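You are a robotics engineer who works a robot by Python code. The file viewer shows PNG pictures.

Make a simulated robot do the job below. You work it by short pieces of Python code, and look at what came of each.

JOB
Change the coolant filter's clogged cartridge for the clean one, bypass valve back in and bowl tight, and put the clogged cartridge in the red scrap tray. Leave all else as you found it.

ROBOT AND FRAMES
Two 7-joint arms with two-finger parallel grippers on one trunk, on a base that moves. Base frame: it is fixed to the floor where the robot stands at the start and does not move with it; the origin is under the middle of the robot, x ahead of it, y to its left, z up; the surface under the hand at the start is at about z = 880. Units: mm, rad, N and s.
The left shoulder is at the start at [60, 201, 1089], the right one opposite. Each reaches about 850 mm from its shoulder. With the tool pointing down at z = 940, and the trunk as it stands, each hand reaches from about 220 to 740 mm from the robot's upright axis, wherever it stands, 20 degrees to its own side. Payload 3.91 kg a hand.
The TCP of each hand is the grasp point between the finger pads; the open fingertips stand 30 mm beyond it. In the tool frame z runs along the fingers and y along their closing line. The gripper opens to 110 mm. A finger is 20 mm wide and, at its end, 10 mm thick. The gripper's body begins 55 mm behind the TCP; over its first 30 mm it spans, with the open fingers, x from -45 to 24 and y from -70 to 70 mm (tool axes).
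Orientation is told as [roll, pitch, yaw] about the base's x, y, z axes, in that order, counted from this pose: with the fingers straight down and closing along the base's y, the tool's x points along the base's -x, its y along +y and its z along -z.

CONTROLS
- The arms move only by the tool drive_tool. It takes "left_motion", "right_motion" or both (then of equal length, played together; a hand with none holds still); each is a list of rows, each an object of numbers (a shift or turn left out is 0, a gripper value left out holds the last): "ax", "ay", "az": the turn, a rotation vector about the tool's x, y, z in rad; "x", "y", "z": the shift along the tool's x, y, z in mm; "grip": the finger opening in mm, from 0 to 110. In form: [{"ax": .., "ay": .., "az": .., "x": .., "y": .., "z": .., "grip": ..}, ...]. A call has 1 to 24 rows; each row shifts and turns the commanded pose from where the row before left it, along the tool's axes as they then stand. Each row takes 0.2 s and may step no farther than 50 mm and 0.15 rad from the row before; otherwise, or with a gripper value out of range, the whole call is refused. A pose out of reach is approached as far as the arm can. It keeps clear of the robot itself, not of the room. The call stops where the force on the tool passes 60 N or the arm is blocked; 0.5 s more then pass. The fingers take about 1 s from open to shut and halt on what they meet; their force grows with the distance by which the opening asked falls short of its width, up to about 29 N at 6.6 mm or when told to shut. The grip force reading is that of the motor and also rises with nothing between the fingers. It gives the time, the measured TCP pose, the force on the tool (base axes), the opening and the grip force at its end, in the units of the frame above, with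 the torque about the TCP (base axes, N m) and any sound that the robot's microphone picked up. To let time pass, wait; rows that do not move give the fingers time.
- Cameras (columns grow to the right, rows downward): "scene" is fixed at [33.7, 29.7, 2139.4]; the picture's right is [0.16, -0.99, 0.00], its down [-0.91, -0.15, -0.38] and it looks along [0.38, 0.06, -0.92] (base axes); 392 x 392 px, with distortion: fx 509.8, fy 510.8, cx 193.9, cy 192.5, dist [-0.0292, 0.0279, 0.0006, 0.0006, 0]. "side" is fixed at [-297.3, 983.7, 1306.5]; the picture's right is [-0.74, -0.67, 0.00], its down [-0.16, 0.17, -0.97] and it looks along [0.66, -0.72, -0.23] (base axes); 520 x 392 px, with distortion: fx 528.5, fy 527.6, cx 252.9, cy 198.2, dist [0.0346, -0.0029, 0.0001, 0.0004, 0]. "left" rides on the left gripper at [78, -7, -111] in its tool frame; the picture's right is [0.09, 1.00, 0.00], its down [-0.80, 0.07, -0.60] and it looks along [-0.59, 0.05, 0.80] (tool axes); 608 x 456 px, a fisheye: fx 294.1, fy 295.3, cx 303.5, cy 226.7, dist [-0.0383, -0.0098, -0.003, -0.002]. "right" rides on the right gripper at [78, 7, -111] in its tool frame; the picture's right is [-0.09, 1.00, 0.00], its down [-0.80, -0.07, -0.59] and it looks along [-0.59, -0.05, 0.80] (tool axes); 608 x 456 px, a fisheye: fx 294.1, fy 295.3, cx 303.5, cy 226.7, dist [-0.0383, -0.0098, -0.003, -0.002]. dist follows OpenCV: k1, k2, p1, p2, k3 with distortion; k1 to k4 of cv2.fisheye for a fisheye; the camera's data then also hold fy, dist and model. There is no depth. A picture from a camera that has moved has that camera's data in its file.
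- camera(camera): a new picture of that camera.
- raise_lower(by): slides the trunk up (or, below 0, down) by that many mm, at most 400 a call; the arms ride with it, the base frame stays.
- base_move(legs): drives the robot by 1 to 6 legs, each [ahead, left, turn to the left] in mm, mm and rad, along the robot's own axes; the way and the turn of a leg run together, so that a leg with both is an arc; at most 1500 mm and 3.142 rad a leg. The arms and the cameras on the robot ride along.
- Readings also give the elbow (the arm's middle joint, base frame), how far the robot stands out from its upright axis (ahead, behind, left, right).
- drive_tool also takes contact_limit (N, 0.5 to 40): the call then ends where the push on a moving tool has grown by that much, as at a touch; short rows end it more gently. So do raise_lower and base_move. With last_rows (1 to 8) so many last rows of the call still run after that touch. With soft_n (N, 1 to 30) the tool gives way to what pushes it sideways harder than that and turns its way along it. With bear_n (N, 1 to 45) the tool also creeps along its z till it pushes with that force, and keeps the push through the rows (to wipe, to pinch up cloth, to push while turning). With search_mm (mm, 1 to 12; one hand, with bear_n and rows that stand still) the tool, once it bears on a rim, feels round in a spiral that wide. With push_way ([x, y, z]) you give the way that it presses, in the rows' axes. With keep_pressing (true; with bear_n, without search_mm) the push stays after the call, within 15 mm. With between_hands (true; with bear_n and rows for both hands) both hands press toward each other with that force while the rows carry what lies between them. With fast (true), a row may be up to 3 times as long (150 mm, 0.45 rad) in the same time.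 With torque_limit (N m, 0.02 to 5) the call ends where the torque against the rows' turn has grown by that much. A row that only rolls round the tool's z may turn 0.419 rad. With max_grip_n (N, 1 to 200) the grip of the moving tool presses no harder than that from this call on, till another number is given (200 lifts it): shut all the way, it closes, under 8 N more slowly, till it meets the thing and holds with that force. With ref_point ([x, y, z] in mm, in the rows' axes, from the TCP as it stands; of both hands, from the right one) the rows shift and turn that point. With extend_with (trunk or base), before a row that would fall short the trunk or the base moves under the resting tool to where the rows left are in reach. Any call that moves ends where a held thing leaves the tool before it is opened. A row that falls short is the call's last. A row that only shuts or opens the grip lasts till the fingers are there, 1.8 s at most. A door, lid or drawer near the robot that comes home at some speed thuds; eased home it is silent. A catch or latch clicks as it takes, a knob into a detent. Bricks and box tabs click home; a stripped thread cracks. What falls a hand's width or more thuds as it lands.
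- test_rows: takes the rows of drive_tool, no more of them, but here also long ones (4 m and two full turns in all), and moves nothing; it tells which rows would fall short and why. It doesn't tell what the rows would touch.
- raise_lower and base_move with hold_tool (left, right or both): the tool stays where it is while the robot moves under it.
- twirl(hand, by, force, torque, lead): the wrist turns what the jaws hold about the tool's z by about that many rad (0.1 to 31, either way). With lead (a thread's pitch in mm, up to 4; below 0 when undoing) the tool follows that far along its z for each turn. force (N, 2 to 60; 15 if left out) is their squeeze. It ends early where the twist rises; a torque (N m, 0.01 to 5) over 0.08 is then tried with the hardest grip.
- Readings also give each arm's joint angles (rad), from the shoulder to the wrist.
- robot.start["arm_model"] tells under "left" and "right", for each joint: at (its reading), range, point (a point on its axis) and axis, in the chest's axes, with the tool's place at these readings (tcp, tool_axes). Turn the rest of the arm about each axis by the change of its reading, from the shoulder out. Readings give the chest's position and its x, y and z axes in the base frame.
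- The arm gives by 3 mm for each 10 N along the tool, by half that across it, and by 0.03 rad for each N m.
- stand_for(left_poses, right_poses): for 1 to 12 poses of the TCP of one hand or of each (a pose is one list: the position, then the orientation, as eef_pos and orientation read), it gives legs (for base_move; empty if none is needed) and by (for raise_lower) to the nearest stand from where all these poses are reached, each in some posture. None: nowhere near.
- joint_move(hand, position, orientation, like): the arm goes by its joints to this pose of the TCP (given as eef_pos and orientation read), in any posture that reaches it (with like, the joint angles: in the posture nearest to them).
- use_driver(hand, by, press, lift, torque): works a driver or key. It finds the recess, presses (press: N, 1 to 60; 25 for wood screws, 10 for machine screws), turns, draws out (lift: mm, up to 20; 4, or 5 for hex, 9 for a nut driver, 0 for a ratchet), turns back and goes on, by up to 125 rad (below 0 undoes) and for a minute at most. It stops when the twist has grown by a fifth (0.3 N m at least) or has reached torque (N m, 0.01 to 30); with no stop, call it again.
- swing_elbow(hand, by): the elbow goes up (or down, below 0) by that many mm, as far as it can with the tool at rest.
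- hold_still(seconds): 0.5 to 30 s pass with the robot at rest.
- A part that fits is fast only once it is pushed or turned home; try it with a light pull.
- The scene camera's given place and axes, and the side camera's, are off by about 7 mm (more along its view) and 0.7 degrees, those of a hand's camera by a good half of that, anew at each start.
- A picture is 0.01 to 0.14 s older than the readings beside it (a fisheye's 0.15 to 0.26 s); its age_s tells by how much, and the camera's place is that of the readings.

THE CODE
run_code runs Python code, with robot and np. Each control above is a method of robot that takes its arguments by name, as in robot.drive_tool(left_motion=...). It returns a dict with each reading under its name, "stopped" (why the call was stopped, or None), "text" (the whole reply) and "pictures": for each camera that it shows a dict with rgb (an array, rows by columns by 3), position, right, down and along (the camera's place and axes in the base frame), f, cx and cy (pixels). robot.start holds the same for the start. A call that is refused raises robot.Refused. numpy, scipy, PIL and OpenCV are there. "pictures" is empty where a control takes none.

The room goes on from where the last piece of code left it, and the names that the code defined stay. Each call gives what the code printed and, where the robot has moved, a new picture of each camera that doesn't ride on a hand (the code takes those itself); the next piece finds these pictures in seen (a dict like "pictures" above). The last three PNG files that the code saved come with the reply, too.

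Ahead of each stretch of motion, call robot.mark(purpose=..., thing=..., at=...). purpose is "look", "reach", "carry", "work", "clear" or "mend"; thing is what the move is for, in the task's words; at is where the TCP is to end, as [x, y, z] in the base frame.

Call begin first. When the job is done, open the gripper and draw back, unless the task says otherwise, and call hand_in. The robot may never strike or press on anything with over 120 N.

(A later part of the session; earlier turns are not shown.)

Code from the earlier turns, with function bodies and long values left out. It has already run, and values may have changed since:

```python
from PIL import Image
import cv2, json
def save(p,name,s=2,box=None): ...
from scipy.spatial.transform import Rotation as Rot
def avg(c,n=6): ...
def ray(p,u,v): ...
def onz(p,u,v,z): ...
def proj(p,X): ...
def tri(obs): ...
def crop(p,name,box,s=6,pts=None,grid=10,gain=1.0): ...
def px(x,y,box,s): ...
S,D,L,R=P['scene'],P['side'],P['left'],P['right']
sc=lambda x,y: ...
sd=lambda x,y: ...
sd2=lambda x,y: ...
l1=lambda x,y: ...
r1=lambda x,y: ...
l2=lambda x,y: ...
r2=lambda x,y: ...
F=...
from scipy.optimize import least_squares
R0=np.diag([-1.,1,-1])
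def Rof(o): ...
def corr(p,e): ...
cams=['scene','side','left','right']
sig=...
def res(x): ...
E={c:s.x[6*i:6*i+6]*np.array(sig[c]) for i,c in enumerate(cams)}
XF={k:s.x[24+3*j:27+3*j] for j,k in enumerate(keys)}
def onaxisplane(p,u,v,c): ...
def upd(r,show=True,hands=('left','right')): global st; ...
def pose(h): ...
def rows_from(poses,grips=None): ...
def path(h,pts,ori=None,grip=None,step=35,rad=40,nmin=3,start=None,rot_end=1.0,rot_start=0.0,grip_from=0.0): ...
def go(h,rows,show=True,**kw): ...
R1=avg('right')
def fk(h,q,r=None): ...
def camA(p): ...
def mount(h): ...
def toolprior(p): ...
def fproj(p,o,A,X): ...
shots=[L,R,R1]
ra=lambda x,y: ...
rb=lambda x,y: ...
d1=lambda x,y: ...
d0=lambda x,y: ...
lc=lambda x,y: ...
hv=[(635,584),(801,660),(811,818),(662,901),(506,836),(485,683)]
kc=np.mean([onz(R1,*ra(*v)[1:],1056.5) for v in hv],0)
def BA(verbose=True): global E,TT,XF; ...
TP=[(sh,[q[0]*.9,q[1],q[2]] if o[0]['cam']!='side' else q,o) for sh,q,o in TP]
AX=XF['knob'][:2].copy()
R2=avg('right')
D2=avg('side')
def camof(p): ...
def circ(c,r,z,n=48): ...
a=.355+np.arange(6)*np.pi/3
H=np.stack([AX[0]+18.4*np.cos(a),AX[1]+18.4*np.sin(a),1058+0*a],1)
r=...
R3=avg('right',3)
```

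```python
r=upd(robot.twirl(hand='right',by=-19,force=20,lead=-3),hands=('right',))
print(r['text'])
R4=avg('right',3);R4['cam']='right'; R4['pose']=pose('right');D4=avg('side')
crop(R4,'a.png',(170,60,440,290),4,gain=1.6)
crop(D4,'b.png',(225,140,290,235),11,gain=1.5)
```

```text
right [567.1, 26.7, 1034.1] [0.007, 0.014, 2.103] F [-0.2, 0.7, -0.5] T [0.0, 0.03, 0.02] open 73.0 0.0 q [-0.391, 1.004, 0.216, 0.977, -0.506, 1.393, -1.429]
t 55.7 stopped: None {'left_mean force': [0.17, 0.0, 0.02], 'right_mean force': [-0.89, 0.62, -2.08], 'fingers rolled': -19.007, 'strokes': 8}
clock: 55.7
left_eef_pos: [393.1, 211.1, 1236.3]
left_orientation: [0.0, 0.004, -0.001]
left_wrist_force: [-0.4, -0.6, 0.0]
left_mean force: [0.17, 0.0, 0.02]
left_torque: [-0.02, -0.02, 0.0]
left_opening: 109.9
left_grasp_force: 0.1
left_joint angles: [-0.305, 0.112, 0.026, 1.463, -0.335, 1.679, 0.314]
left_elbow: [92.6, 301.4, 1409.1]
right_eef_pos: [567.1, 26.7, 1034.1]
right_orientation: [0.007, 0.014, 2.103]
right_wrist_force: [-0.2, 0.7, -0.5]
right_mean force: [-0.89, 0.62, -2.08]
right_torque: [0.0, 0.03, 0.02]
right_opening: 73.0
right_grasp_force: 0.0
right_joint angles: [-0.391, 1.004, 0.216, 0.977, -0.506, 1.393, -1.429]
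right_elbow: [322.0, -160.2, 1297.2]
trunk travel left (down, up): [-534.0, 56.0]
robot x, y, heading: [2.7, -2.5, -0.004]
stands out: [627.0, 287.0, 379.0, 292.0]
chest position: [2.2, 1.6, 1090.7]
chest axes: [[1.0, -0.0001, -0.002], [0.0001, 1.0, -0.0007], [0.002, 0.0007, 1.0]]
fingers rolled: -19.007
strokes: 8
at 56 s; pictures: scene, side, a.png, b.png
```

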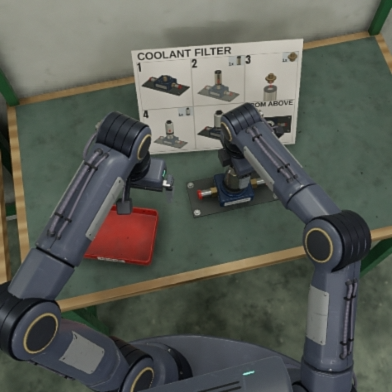

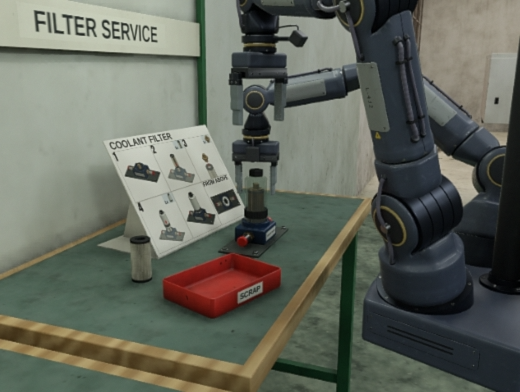

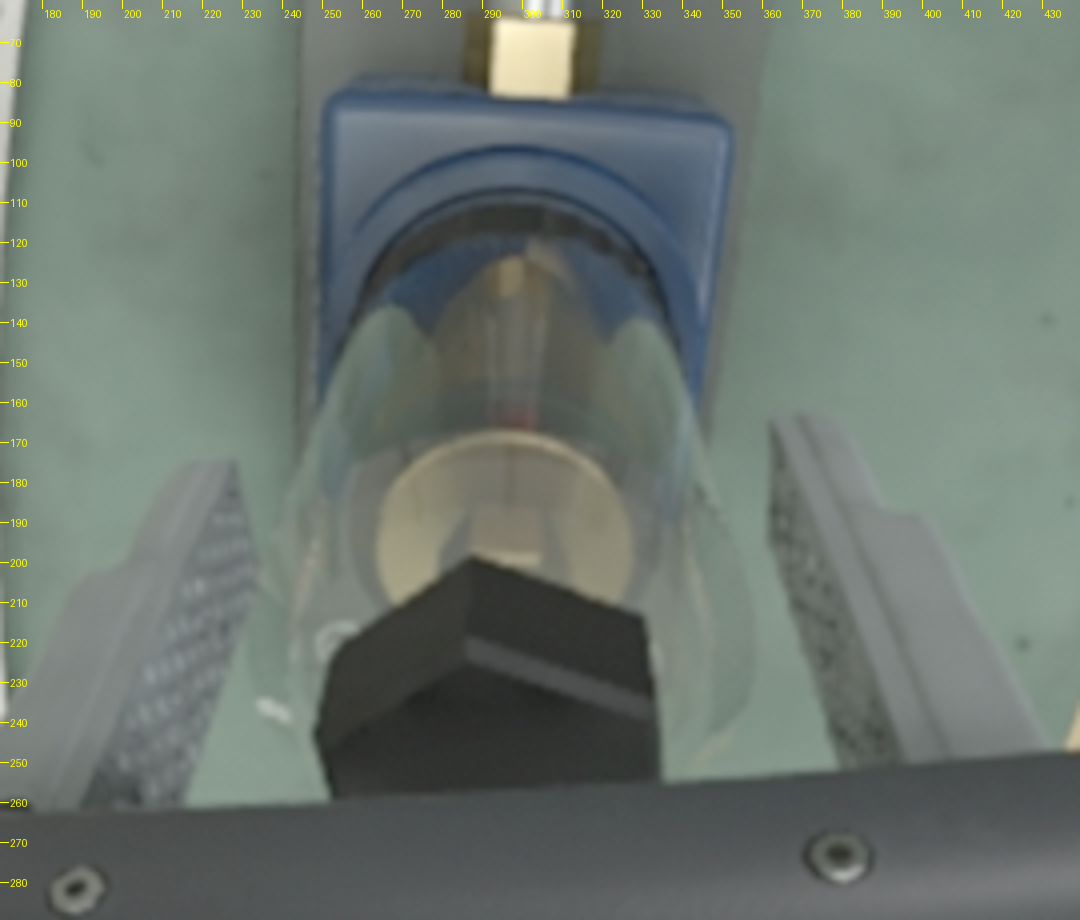

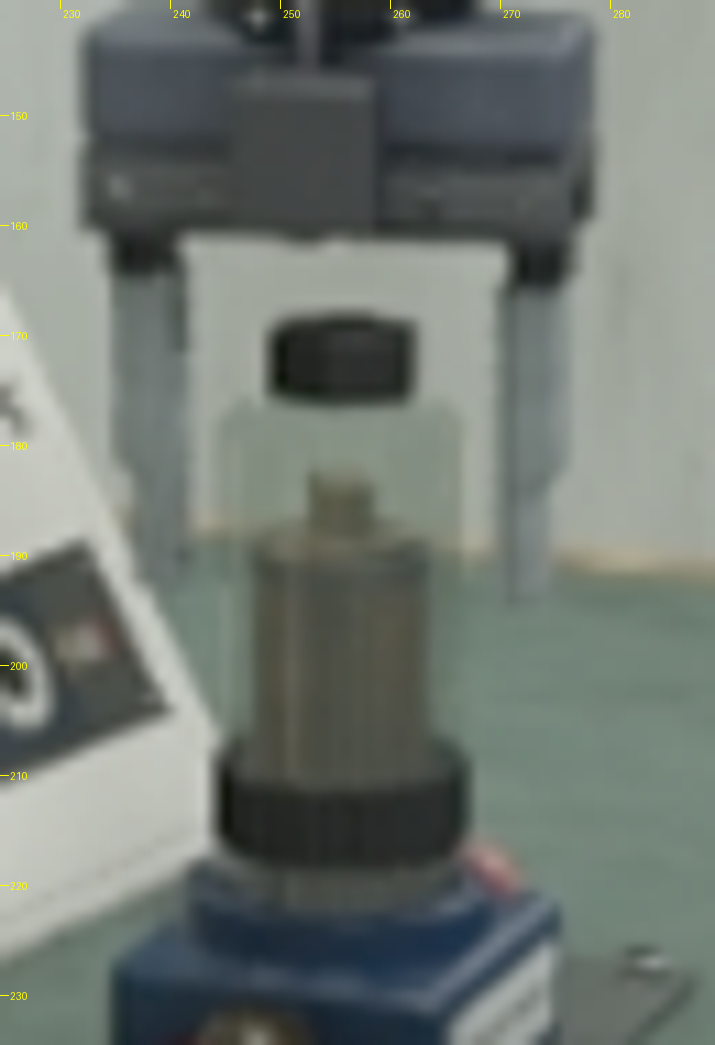

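```python
AX=np.array([566.6,26.9])
def spin_rows(h,p1,yaw0,yaw1,start=None,maxr=.40,grip=None):
    # pure rolls about the tool's z with small shifts; the first row levels the hand
    p0,A0=start if start is not None else pose(h)
    d=yaw1-yaw0; n=int(np.ceil(abs(d)/maxr))+2
    w=np.ones(n); w[0]=w[-1]=.3; w[1]=w[-2]=.7; s=np.r_[0,np.cumsum(w)/w.sum()]
    poses=[(p0,A0)]+[(p0+(np.array(p1)-p0)*k,Rof([0,0,yaw0+d*k])) for k in s[1:]]
    rows=rows_from(poses)
    for r_ in rows[1:]: r_['ax']=r_['ay']=0.0
    if grip is not None: rows[0]['grip']=grip
    return rows
rows=spin_rows('right',[*AX,1029.5],2.103,-1.6,start=toolprior(R4),grip=68)
print(len(rows),robot.test_rows(right_motion=rows)['text'])
robot.mark(purpose='work',thing='bowl',at=[566.6,26.9,1032])
try:
    r=go('right',rows)
except robot.Refused as e: print('refused',e)
```

```text
12 every row is in reach
right [564.9, 27.1, 1029.0] [0.003, 0.0, -1.602] F [-0.2, -0.1, 0.4] T [0.0, 0.02, 0.02] open 67.6 0.1 q [-0.709, 1.042, -0.506, 0.998, 0.113, 1.306, 1.969]
t 58.5 stopped: None {"right joints allow a turn about the tool's z of": [1.222, -5.411]}
at 58 s; pictures: scene, side
```

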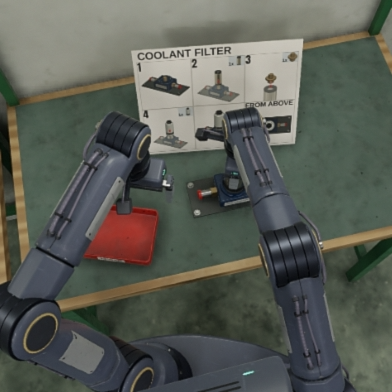

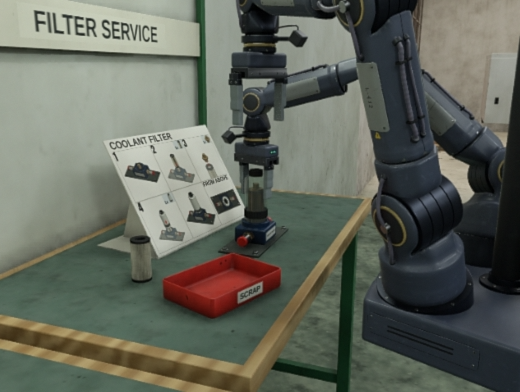

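```python
def shot(h,n=3):
    p=avg(h,n);p['cam']=h;p['pose']=pose(h);return p
R5=shot('right');print(toolprior(R5)[0])
d=toolprior(R5)[1].T@(np.r_[AX,1029.3]-toolprior(R5)[0])
r=go('right',[dict(x=float(d[0])*.8,y=float(d[1])*.8),dict(grip=0)],max_grip_n=200)
def turn_rows(a,lead,maxr=.4,extra=0):
    n=int(np.ceil(abs(a)/maxr))+2; w=np.ones(n); w[0]=w[-1]=.3; w[1]=w[-2]=.7; w/=w.sum()
    return [dict(az=float(a*k),z=float((a*lead/2/np.pi+extra)*k)) for k in w]
r=go('right',turn_rows(-3.7,2)+[dict(z=-2),{},{},{}])
R6=shot('right');D6=avg('side')
crop(R5,'a.png',(170,60,440,290),3,gain=1.6);crop(R6,'c.png',(170,60,440,290),3,gain=1.6)
crop(D6,'b.png',(225,140,290,235),11,gain=1.5)
```

```text
[ 565.3152   27.3666 1028.4897]
right [566.1, 27.1, 1029.9] [0.003, -0.001, -1.6] F [-1.1, 0.2, 2.5] T [0.0, -0.04, -0.02] open 57.6 29.1 q [-0.707, 1.042, -0.506, 0.993, 0.113, 1.311, 1.967]
t 59.7 stopped: None {"right joints allow a turn about the tool's z of": [1.222, -5.411]}
right [566.1, 26.6, 1031.2] [0.005, -0.001, 2.101] F [-6.3, 1.1, -3.2] T [0.06, 0.1, -0.05] open 57.6 29.1 q [-0.379, 1.007, 0.229, 0.983, -0.504, 1.382, -1.428]
t 63.0 stopped: None {'left_mean force': [-0.05, -0.2, -0.12], 'right_mean force': [-6.17, -0.06, -3.15], "right joints allow a turn about the tool's z of": [4.887, -1.745]}
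at 63 s; pictures: scene, side, a.png, c.png, b.png
```

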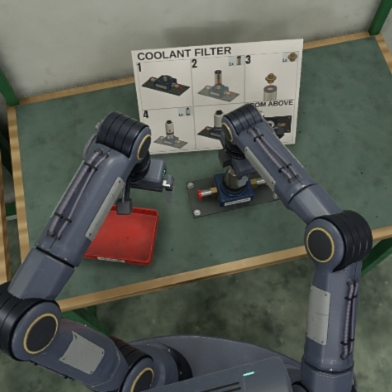

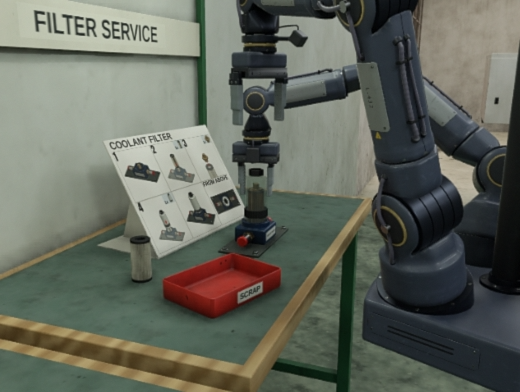

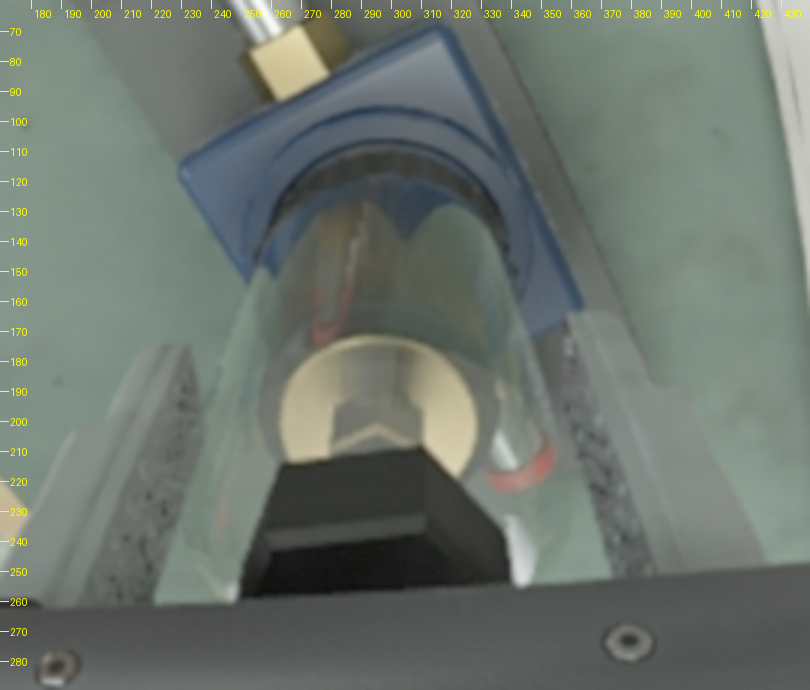

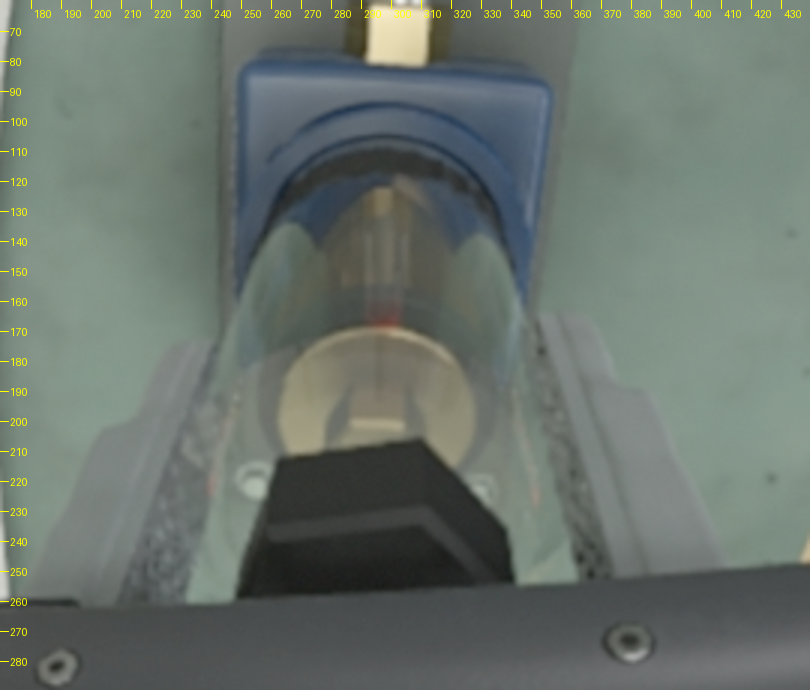

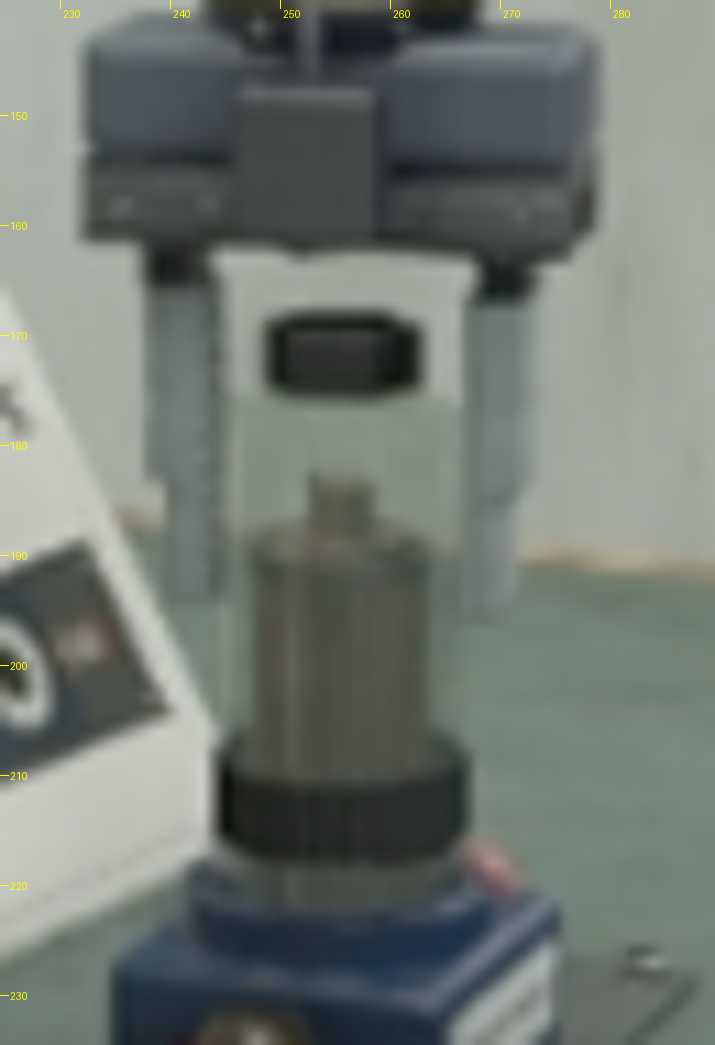

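```python
def brow(h,d,**kw):
    v=pose(h)[1].T@np.array(d,float); return dict(x=float(v[0]),y=float(v[1]),z=float(v[2]),**kw)
r=go('right',[brow('right',[-1,0,1]),dict(z=-1.5),{},{},{}])
```

```text
right [566.0, 26.6, 1031.2] [0.005, -0.001, 2.101] F [-2.2, 2.0, -6.8] T [0.07, 0.08, -0.05] open 57.6 29.3 q [-0.379, 1.004, 0.229, 0.988, -0.504, 1.381, -1.426]
t 64.1 stopped: None {'left_mean force': [-0.12, -0.23, -0.35], 'right_mean force': [-3.33, 1.78, -7.32], "right joints allow a turn about the tool's z of": [4.887, -1.745]}
at 64 s; pictures: scene, side
```

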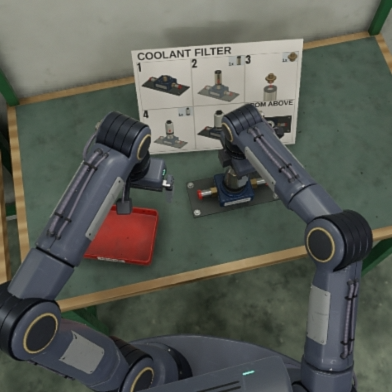

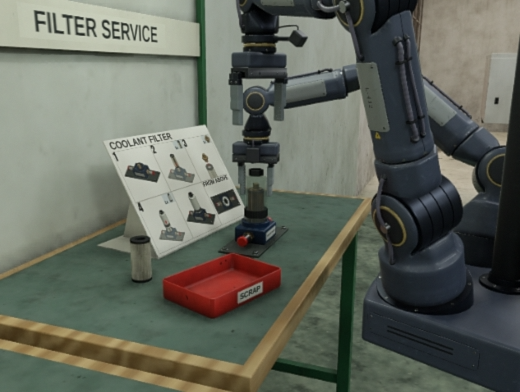

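```python
rows=turn_rows(-1.15,2); b=brow('right',[-.7,.4,0]); 
rows[0].update(x=b['x'],y=b['y'])
r=go('right',rows+[{},{}])
```

```text
right [565.2, 27.9, 1036.0] [0.0, -0.001, -3.029] F [0.1, 0.5, -2.0] T [0.01, 0.02, -0.04] open 57.6 28.8 q [-0.295, 1.023, 0.429, 0.981, -0.663, 1.433, -2.51]
t 65.8 stopped: None {'left_mean force': [-0.06, -0.15, 0.19], 'right_mean force': [-0.24, 0.24, -1.03], "right joints allow a turn about the tool's z of": [6.109, -0.524]}
at 66 s; pictures: scene, side
```

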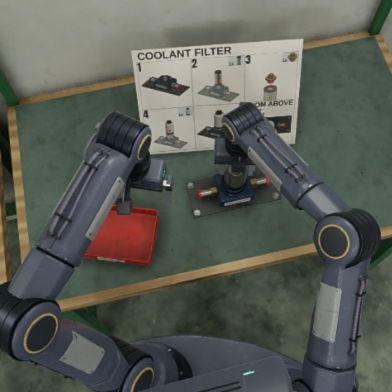

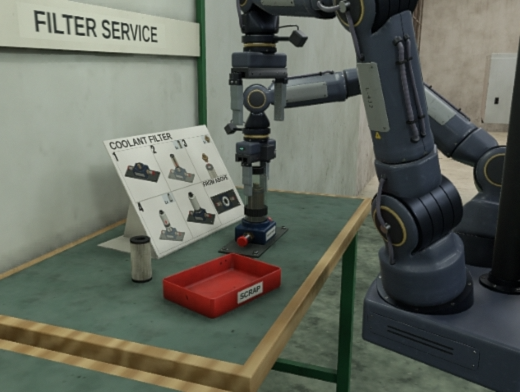

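```python
Sc=dict(S);Sc['position']=S['C'][0];Sc['right'],Sc['down'],Sc['along']=S['C'][1].T
Dc=dict(D);Dc['position']=D['C'][0];Dc['right'],Dc['down'],Dc['along']=D['C'][1].T
print('edge',onz(Sc,360,233,880),onz(Sc,200,267,880),onz(Sc,295,143,882))
robot.mark(purpose='carry',thing='bowl',at=[600,-220,978])
r=go('right',path('right',[[566.2,27.3,1060],[566.2,27.3,1155]],[0,0,-3.029],step=22,rad=10))
R7=shot('right');D7=avg('side');S7=avg('scene')
crop(R7,'a.png',(170,60,440,290),3,gain=1.6)
crop(D7,'b.png',(220,105,295,250),8,gain=1.5)
crop(S7,'c.png',(180,110,290,225),8,gain=1.5)
```

```text
edge [ 498.46   -313.9886  880.    ] [348.0412  82.4132 880.    ] [ 734.7979 -126.9313  882.    ]
right [565.8, 26.6, 1153.9] [0.0, -0.001, -3.031] F [0.6, 0.5, -1.2] T [0.01, -0.03, 0.0] open 57.6 29.0 q [-0.407, 0.99, 0.438, 0.661, -0.637, 1.752, -2.602]
t 67.9 stopped: None {"right joints allow a turn about the tool's z of": [5.934, -0.349]}
at 68 s; pictures: scene, side, a.png, b.png, c.png
```

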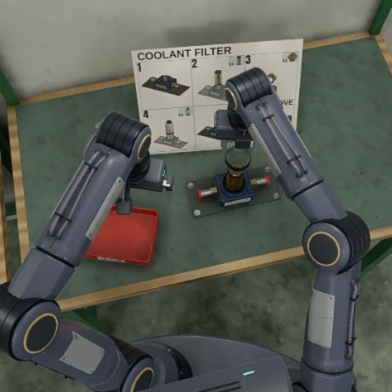

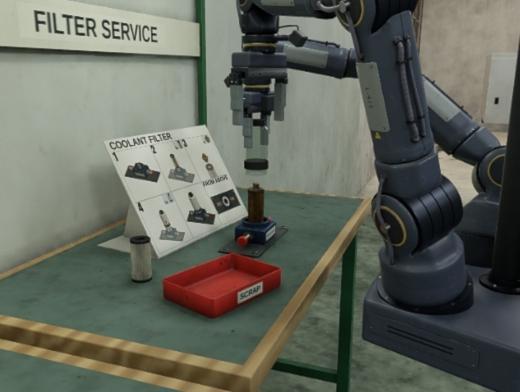

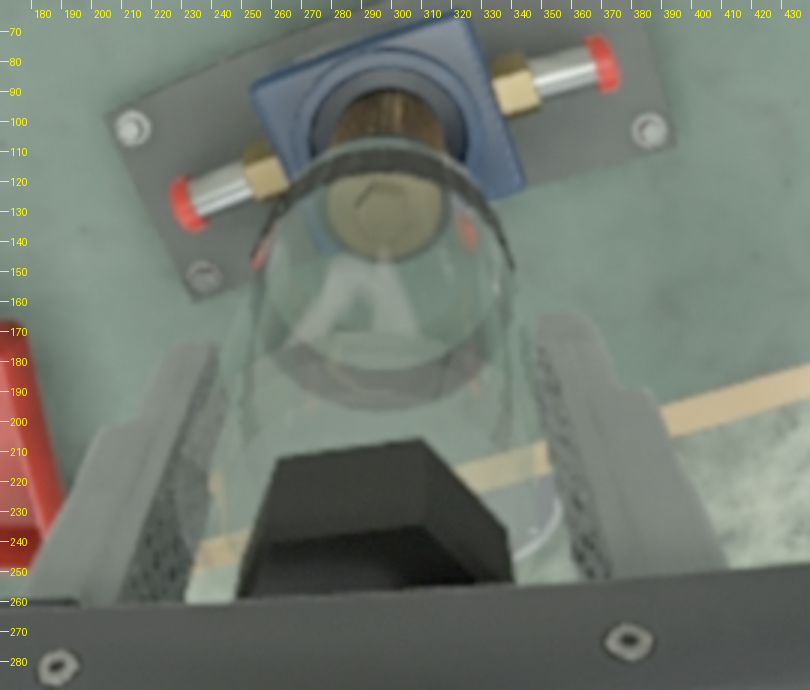

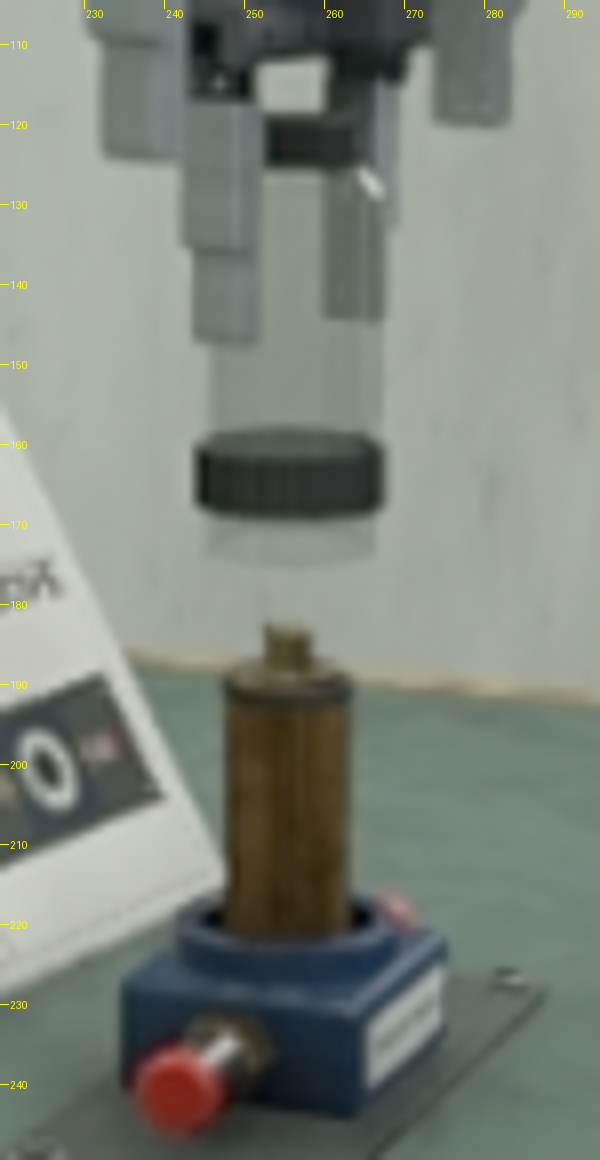

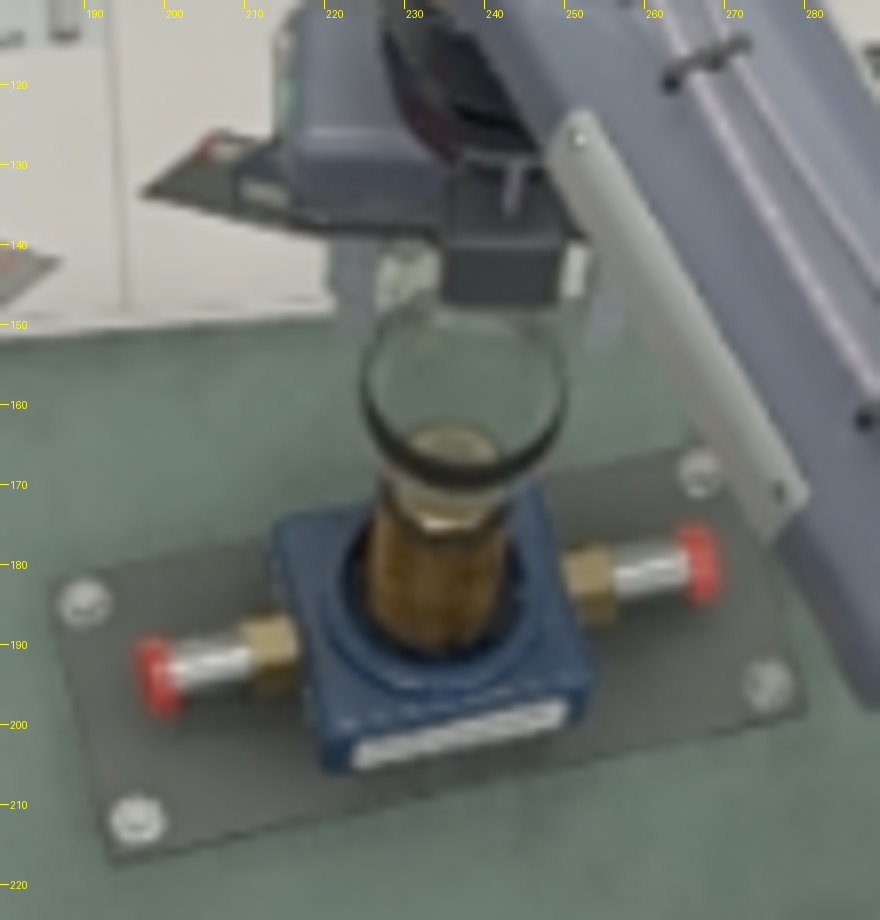

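```python
for n,(x,y) in dict(bowlBL=(206,552),bowlBR=(375,552),colB=(196,506),valveT=(289,628),hexL=(265,645),hexR=(312,645),hexB=(266,664),flangeL=(236,672),cartT=(225,683),cartTR=(353,685),ringT=(178,915)).items():
    print(n,onaxisplane(Dc,*px(x,y,(220,105),8),AX))
zb=onaxisplane(Dc,*px(206,552,(220,105),8),AX)[1]; drop=1153.9-zb; print(drop)
BW=np.array([590.,-215.])
def path_yaw(h,pts,yaw0,yaw1,n,grip=None,rad=50,start=None,rot_end=.85,rot_start=0):
    # a smooth path with a long roll about the vertical tool axis
    p0,A0=start if start is not None else pose(h)
    rs=path(h,pts,None,nmin=n,step=1e3,rad=rad,start=(p0,A0))
    P_=[p0]
    for r_ in rs: P_.append(P_[-1]+A0@np.array([r_['x'],r_['y'],r_['z']]))
    t=np.clip((np.linspace(0,1,len(P_))-rot_start)/(rot_end-rot_start),0,1); s=t*t*(3-2*t)
    poses=[(p0,A0)]+[(p,Rof([0,0,yaw0+(yaw1-yaw0)*k])) for p,k in zip(P_[1:],s[1:])]
    rows=rows_from(poses)
    for r_ in rows[1:]: r_['ax']=r_['ay']=0.0
    if grip is not None: rows[0]['grip']=grip
    return rows
rows=path_yaw('right',[[*BW,1155],[*BW,881+drop+10]],3.252,1.3,22,rad=110,rot_end=1.0)
print(max(abs(r_['az']) for r_ in rows),robot.test_rows(right_motion=rows)['text'])
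r=go('right',rows)
r=go('right',[dict(z=3)]+[dict(z=2)]*7,contact_limit=3)
D8=avg('side');crop(D8,'b.png',(220,125,350,260),7,gain=1.5)
```

```text
bowlBL (-26.1, 1054.4)
bowlBR (26.4, 1054.6)
colB (-29.2, 1068.9)
valveT (-0.2, 1030.3)
hexL (-7.6, 1024.8)
hexR (7.1, 1024.9)
hexB (-7.3, 1018.7)
flangeL (-16.7, 1016.1)
cartT (-20.1, 1012.5)
cartTR (20.0, 1012.1)
ringT (-35.0, 936.8)
99.5
0.13272426746806898 every row is in reach
right [591.7, -214.5, 989.8] [0.0, -0.006, 1.298] F [0.6, 0.2, -1.8] T [0.05, 0.02, -0.02] open 57.6 28.6 q [-0.01, 0.81, 0.058, 1.187, -0.417, 1.194, -1.084]
t 72.6 stopped: None {"right joints allow a turn about the tool's z of": [4.712, -2.094]}
right [590.9, -216.3, 979.2] [-0.001, -0.004, 1.299] F [0.6, -1.0, -0.7] T [-0.07, -0.06, 0.04] open 57.6 28.4 q [-0.003, 0.822, 0.054, 1.199, -0.421, 1.166, -1.084]
t 74.8 stopped: stopped in row 8 (right hand): the force on the tool changed by as much as was asked; the commanded pose now lies on the row's line, as far along as the tool got {"right joints allow a turn about the tool's z of": [4.712, -2.094], 'stopped in row 8 (right hand)': "the force on the tool changed by as much as was asked; the commanded pose now lies on the row's line, as far along as the tool got"}
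at 75 s; pictures: scene, side, b.png
```

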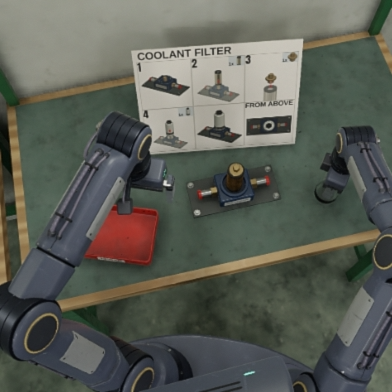

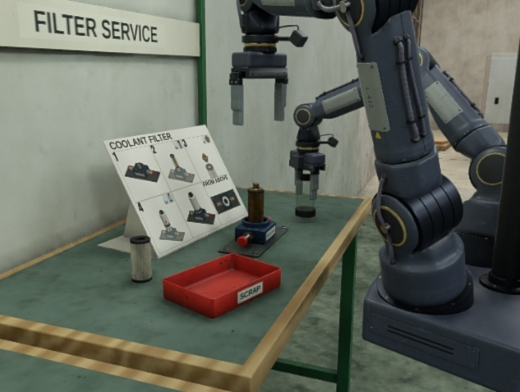

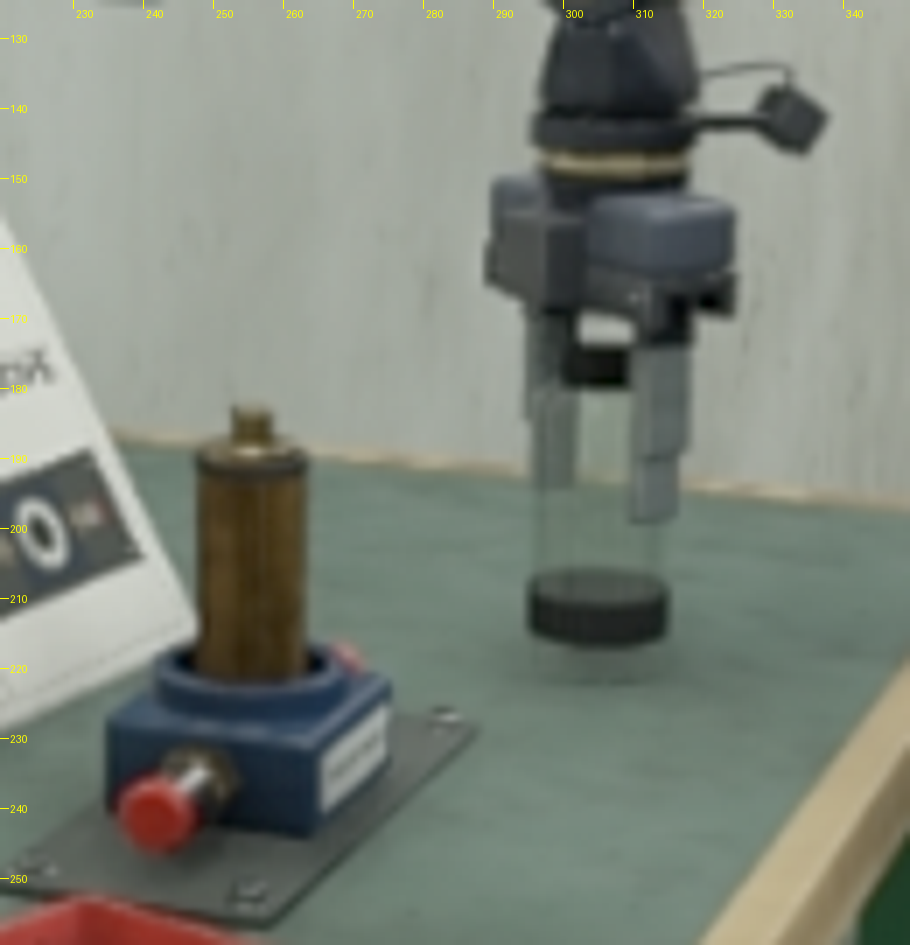

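```python
R8=shot('right'); BWpose=toolprior(R8); print(BWpose[0])
def cc(p):
    o,A=camof(p); q=dict(p); q['position']=o; q['right'],q['down'],q['along']=A.T; return q
def topview(p,c,z,half=25,s=12,gain=1.4):
    g=np.arange(-half,half,1/s); U,V=np.meshgrid(g,g)
    X=np.stack([c[0]-V.ravel(),c[1]-U.ravel(),np.full(U.size,z)],1)
    uv=fproj(p,*camof(p),X).astype(np.float32)
    a=cv2.remap(p['rgb'],uv[:,0].reshape(U.shape),uv[:,1].reshape(U.shape),cv2.INTER_CUBIC)
    a=(255*(a/255.)**(1/gain)).astype(np.uint8); m=int(half*s)
    cv2.drawMarker(a,(m,m),(0,255,255),cv2.MARKER_CROSS,10,1); return a
Image.fromarray(np.vstack([np.hstack([topview(p,AX,1030.5) for p in (R4,R5)]),np.hstack([topview(p,AX,1030.5) for p in (R6,R7)])])).save('a.png')
```

```text
[ 590.658  -216.4888  978.113 ]
at 75 s; pictures: a.png
```

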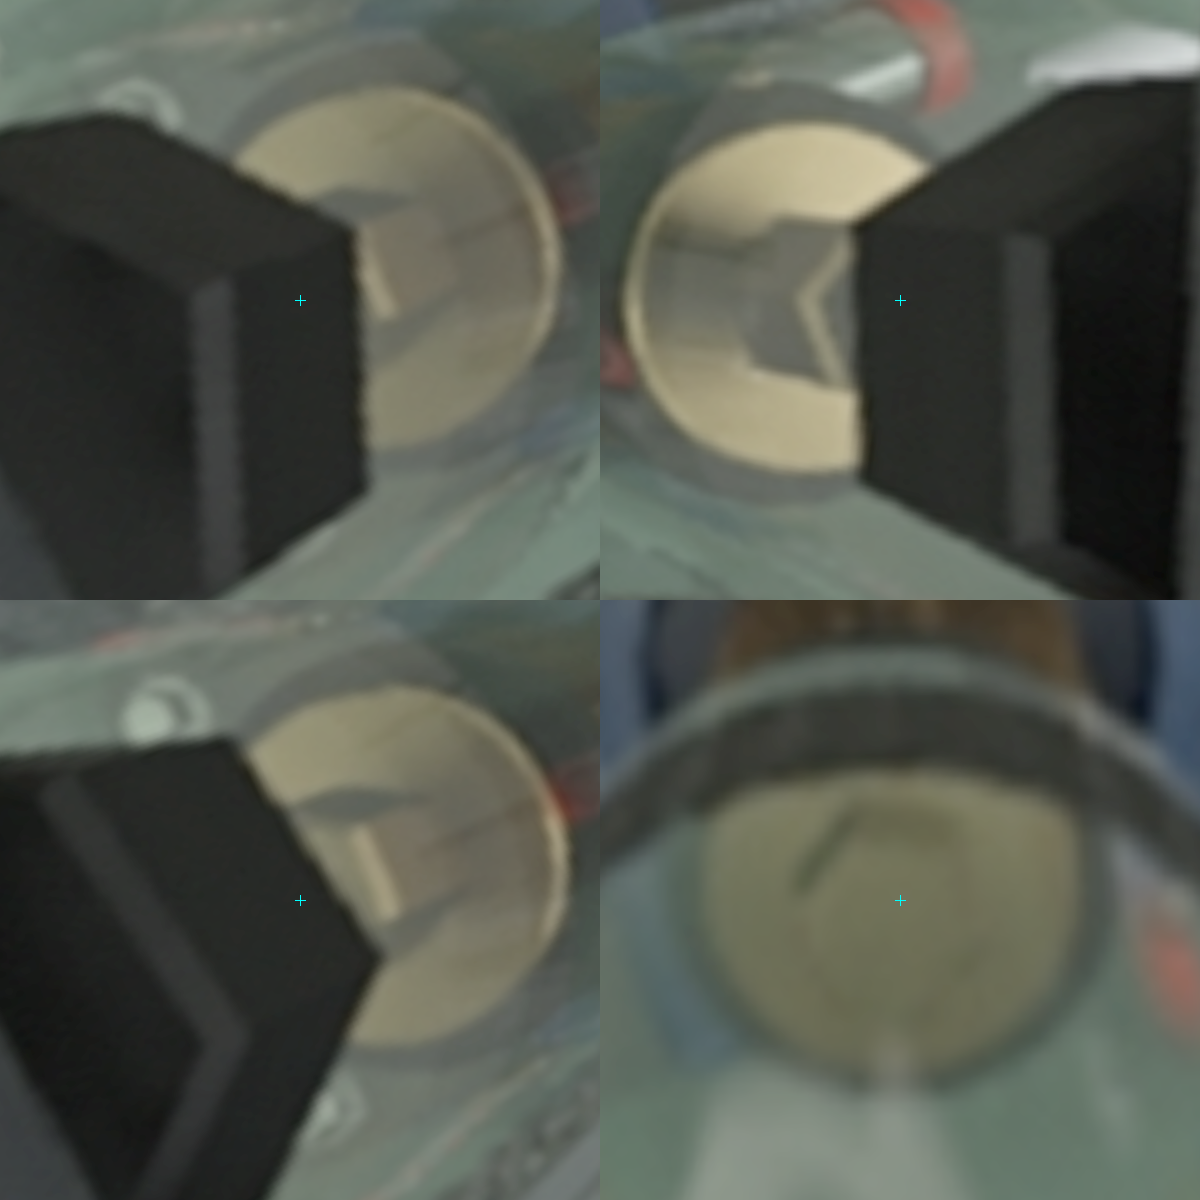

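```python
robot.mark(purpose='clear',thing='bowl',at=[590.7,-216.4,1070])
r=go('right',[dict(grip=76)],show=False)
robot.mark(purpose='reach',thing='bypass valve',at=[566.3,27,1049])
AX=np.array([566.3,27.0])
rows=path('right',[[590.7,-216.4,1110],[*AX,1110],[*AX,1068]],[0,0,.37],start=BWpose,rad=45,step=32,grip=40,grip_from=.4)
r=go('right',rows)
R9=shot('right');D9=avg('side');print(toolprior(R9)[0])
crop(D9,'b.png',(220,125,350,260),7,gain=1.5)
crop(R9,'c.png',(170,60,440,290),4,gain=1.4)
Image.fromarray(np.hstack([topview(R9,AX,1030.5),topview(R9,AX,1016)])).save('a.png')
```

```text
right [566.8, 27.6, 1067.8] [-0.001, 0.002, 0.366] F [-0.7, -0.3, -0.1] T [0.01, 0.01, -0.02] open 40.2 0.2 q [-0.531, 0.976, -0.063, 0.908, -0.257, 1.435, 0.182]
t 79.3 stopped: None {"right joints allow a turn about the tool's z of": [3.142, -3.491]}
[ 566.7381   28.1691 1067.2041]
at 79 s; pictures: scene, side, b.png, c.png, a.png
```

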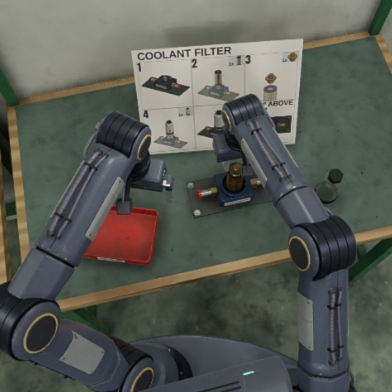

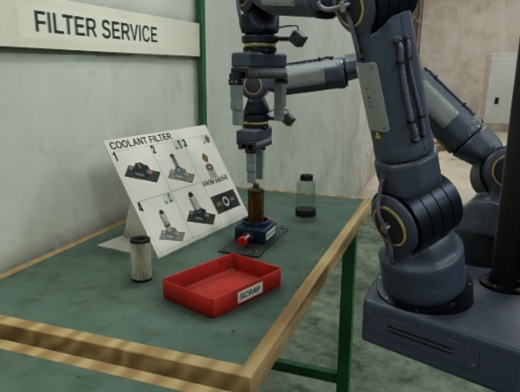

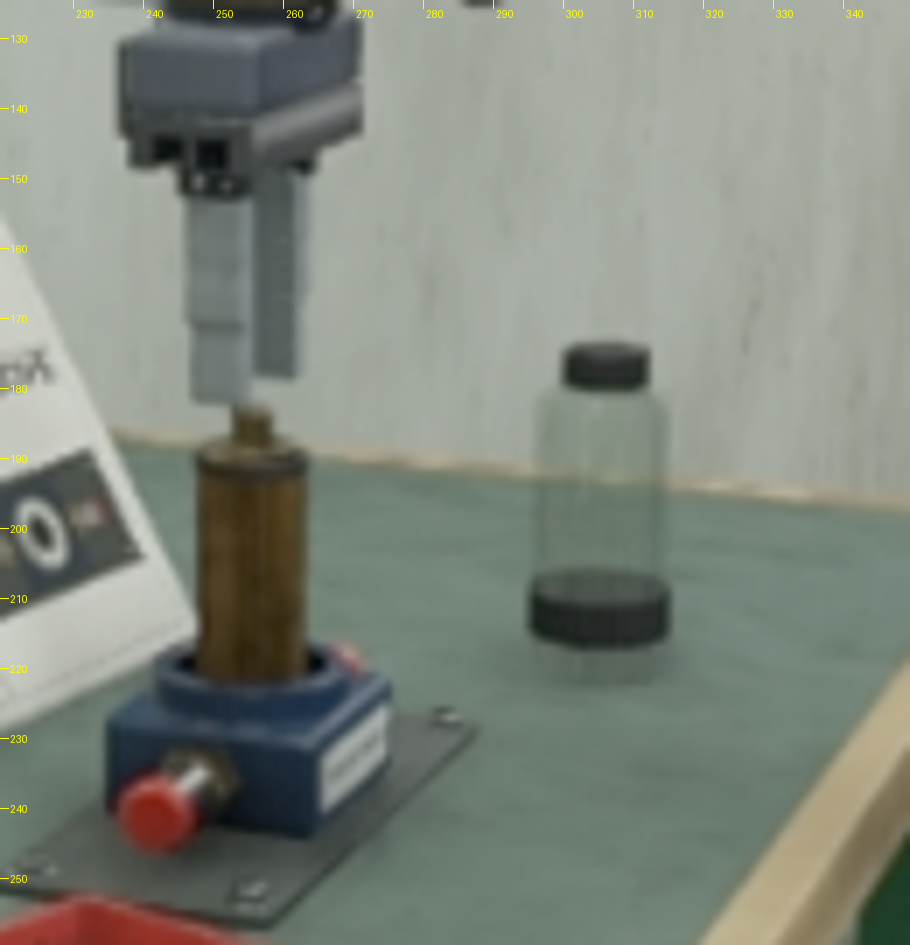

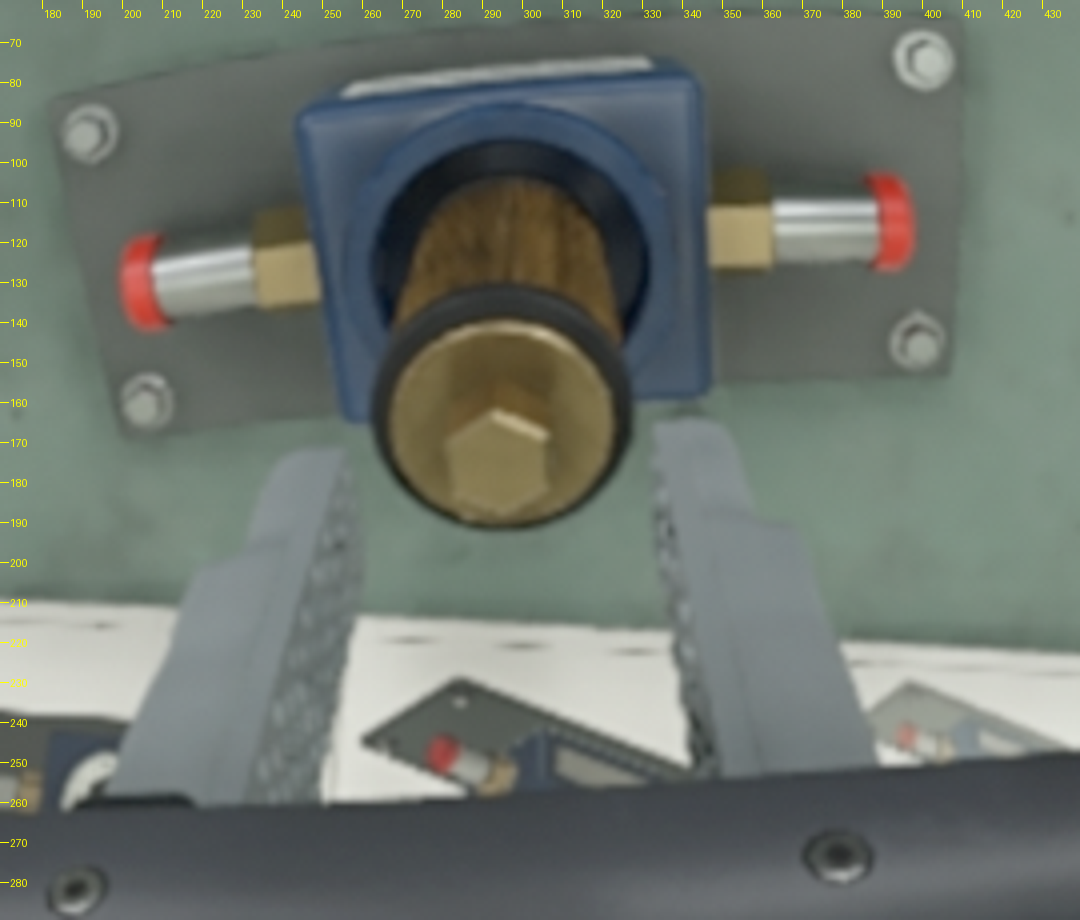

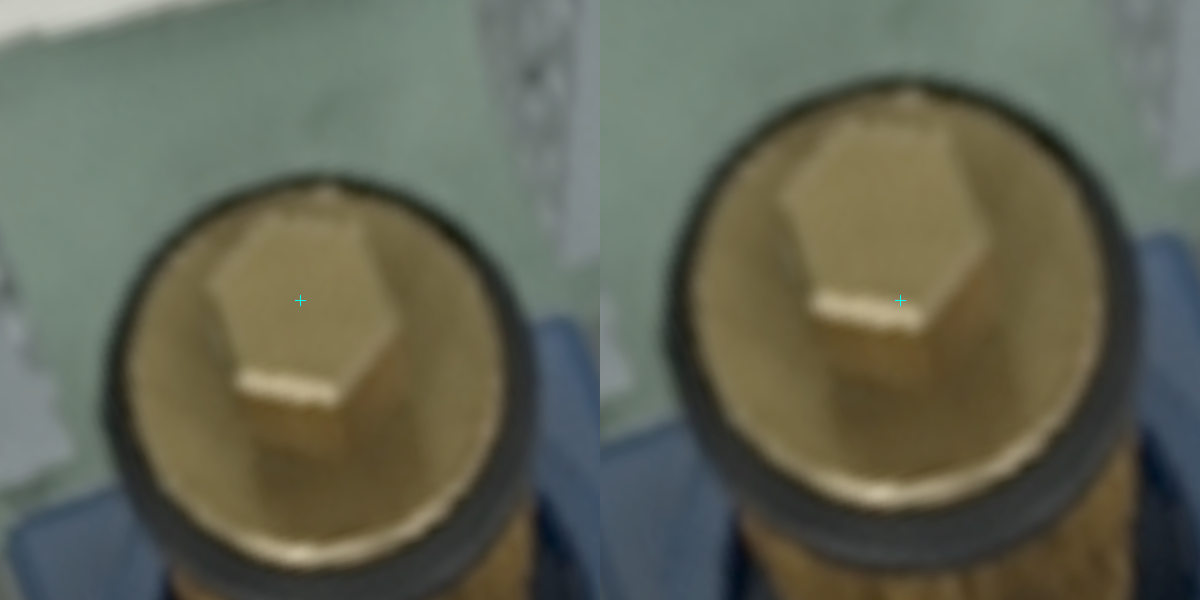

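```python
rows=path('right',[[566.1,26.8,1049]],[0,0,.37],start=toolprior(R9),nmin=4,grip=26)
r=go('right',rows+[dict(grip=0),{},{}])
R10=shot('right');VP=toolprior(R10);print(VP[0])
robot.mark(purpose='work',thing='bypass valve',at=[566.1,26.8,1075])
r=go('right',[dict(z=-2),dict(z=-3),dict(z=-4),dict(z=-5),dict(z=-6),dict(z=-6)],contact_limit=20)
print(r['text'][-300:])
R11=shot('right');D11=avg('side')
crop(D11,'b.png',(225,140,290,235),11,gain=1.5)
crop(R11,'c.png',(170,60,440,290),4,gain=1.4)
```

```text
right [566.4, 28.9, 1050.1] [0.0, -0.003, 0.375] F [0.7, -0.1, 0.9] T [-0.01, -0.02, 0.01] open 15.6 28.9 q [-0.525, 0.979, -0.065, 0.956, -0.262, 1.375, 0.182]
t 81.6 stopped: None {'left_mean force': [-0.11, 0.0, -0.2], 'right_mean force': [0.03, -0.39, -0.14], "right joints allow a turn about the tool's z of": [3.142, -3.491]}
[ 566.3213   29.0426 1050.5393]
right [565.4, 27.4, 1075.2] [0.0, -0.003, 0.375] F [-0.8, -0.2, -1.2] T [0.0, 0.03, -0.01] open 15.6 28.8 q [-0.536, 0.962, -0.063, 0.909, -0.26, 1.442, 0.175]
t 83.5 stopped: None {"right joints allow a turn about the tool's z of": [3.142, -3.316]}
ght joints allow a turn about the tool's z of: [3.142, -3.316]
trunk travel left (down, up): [-534.0, 56.0]
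robot x, y, heading: [2.7, -2.5, -0.004]
stands out: [616.0, 287.0, 379.0, 296.0]
chest position: [2.4, 1.2, 1091.2]
chest axes: [[1.0, 0.0, -0.002], [0.0, 1.0, -0.0007], [0.002, 0.0007, 1.0]]
at 83 s; pictures: scene, side, b.png, c.png
```

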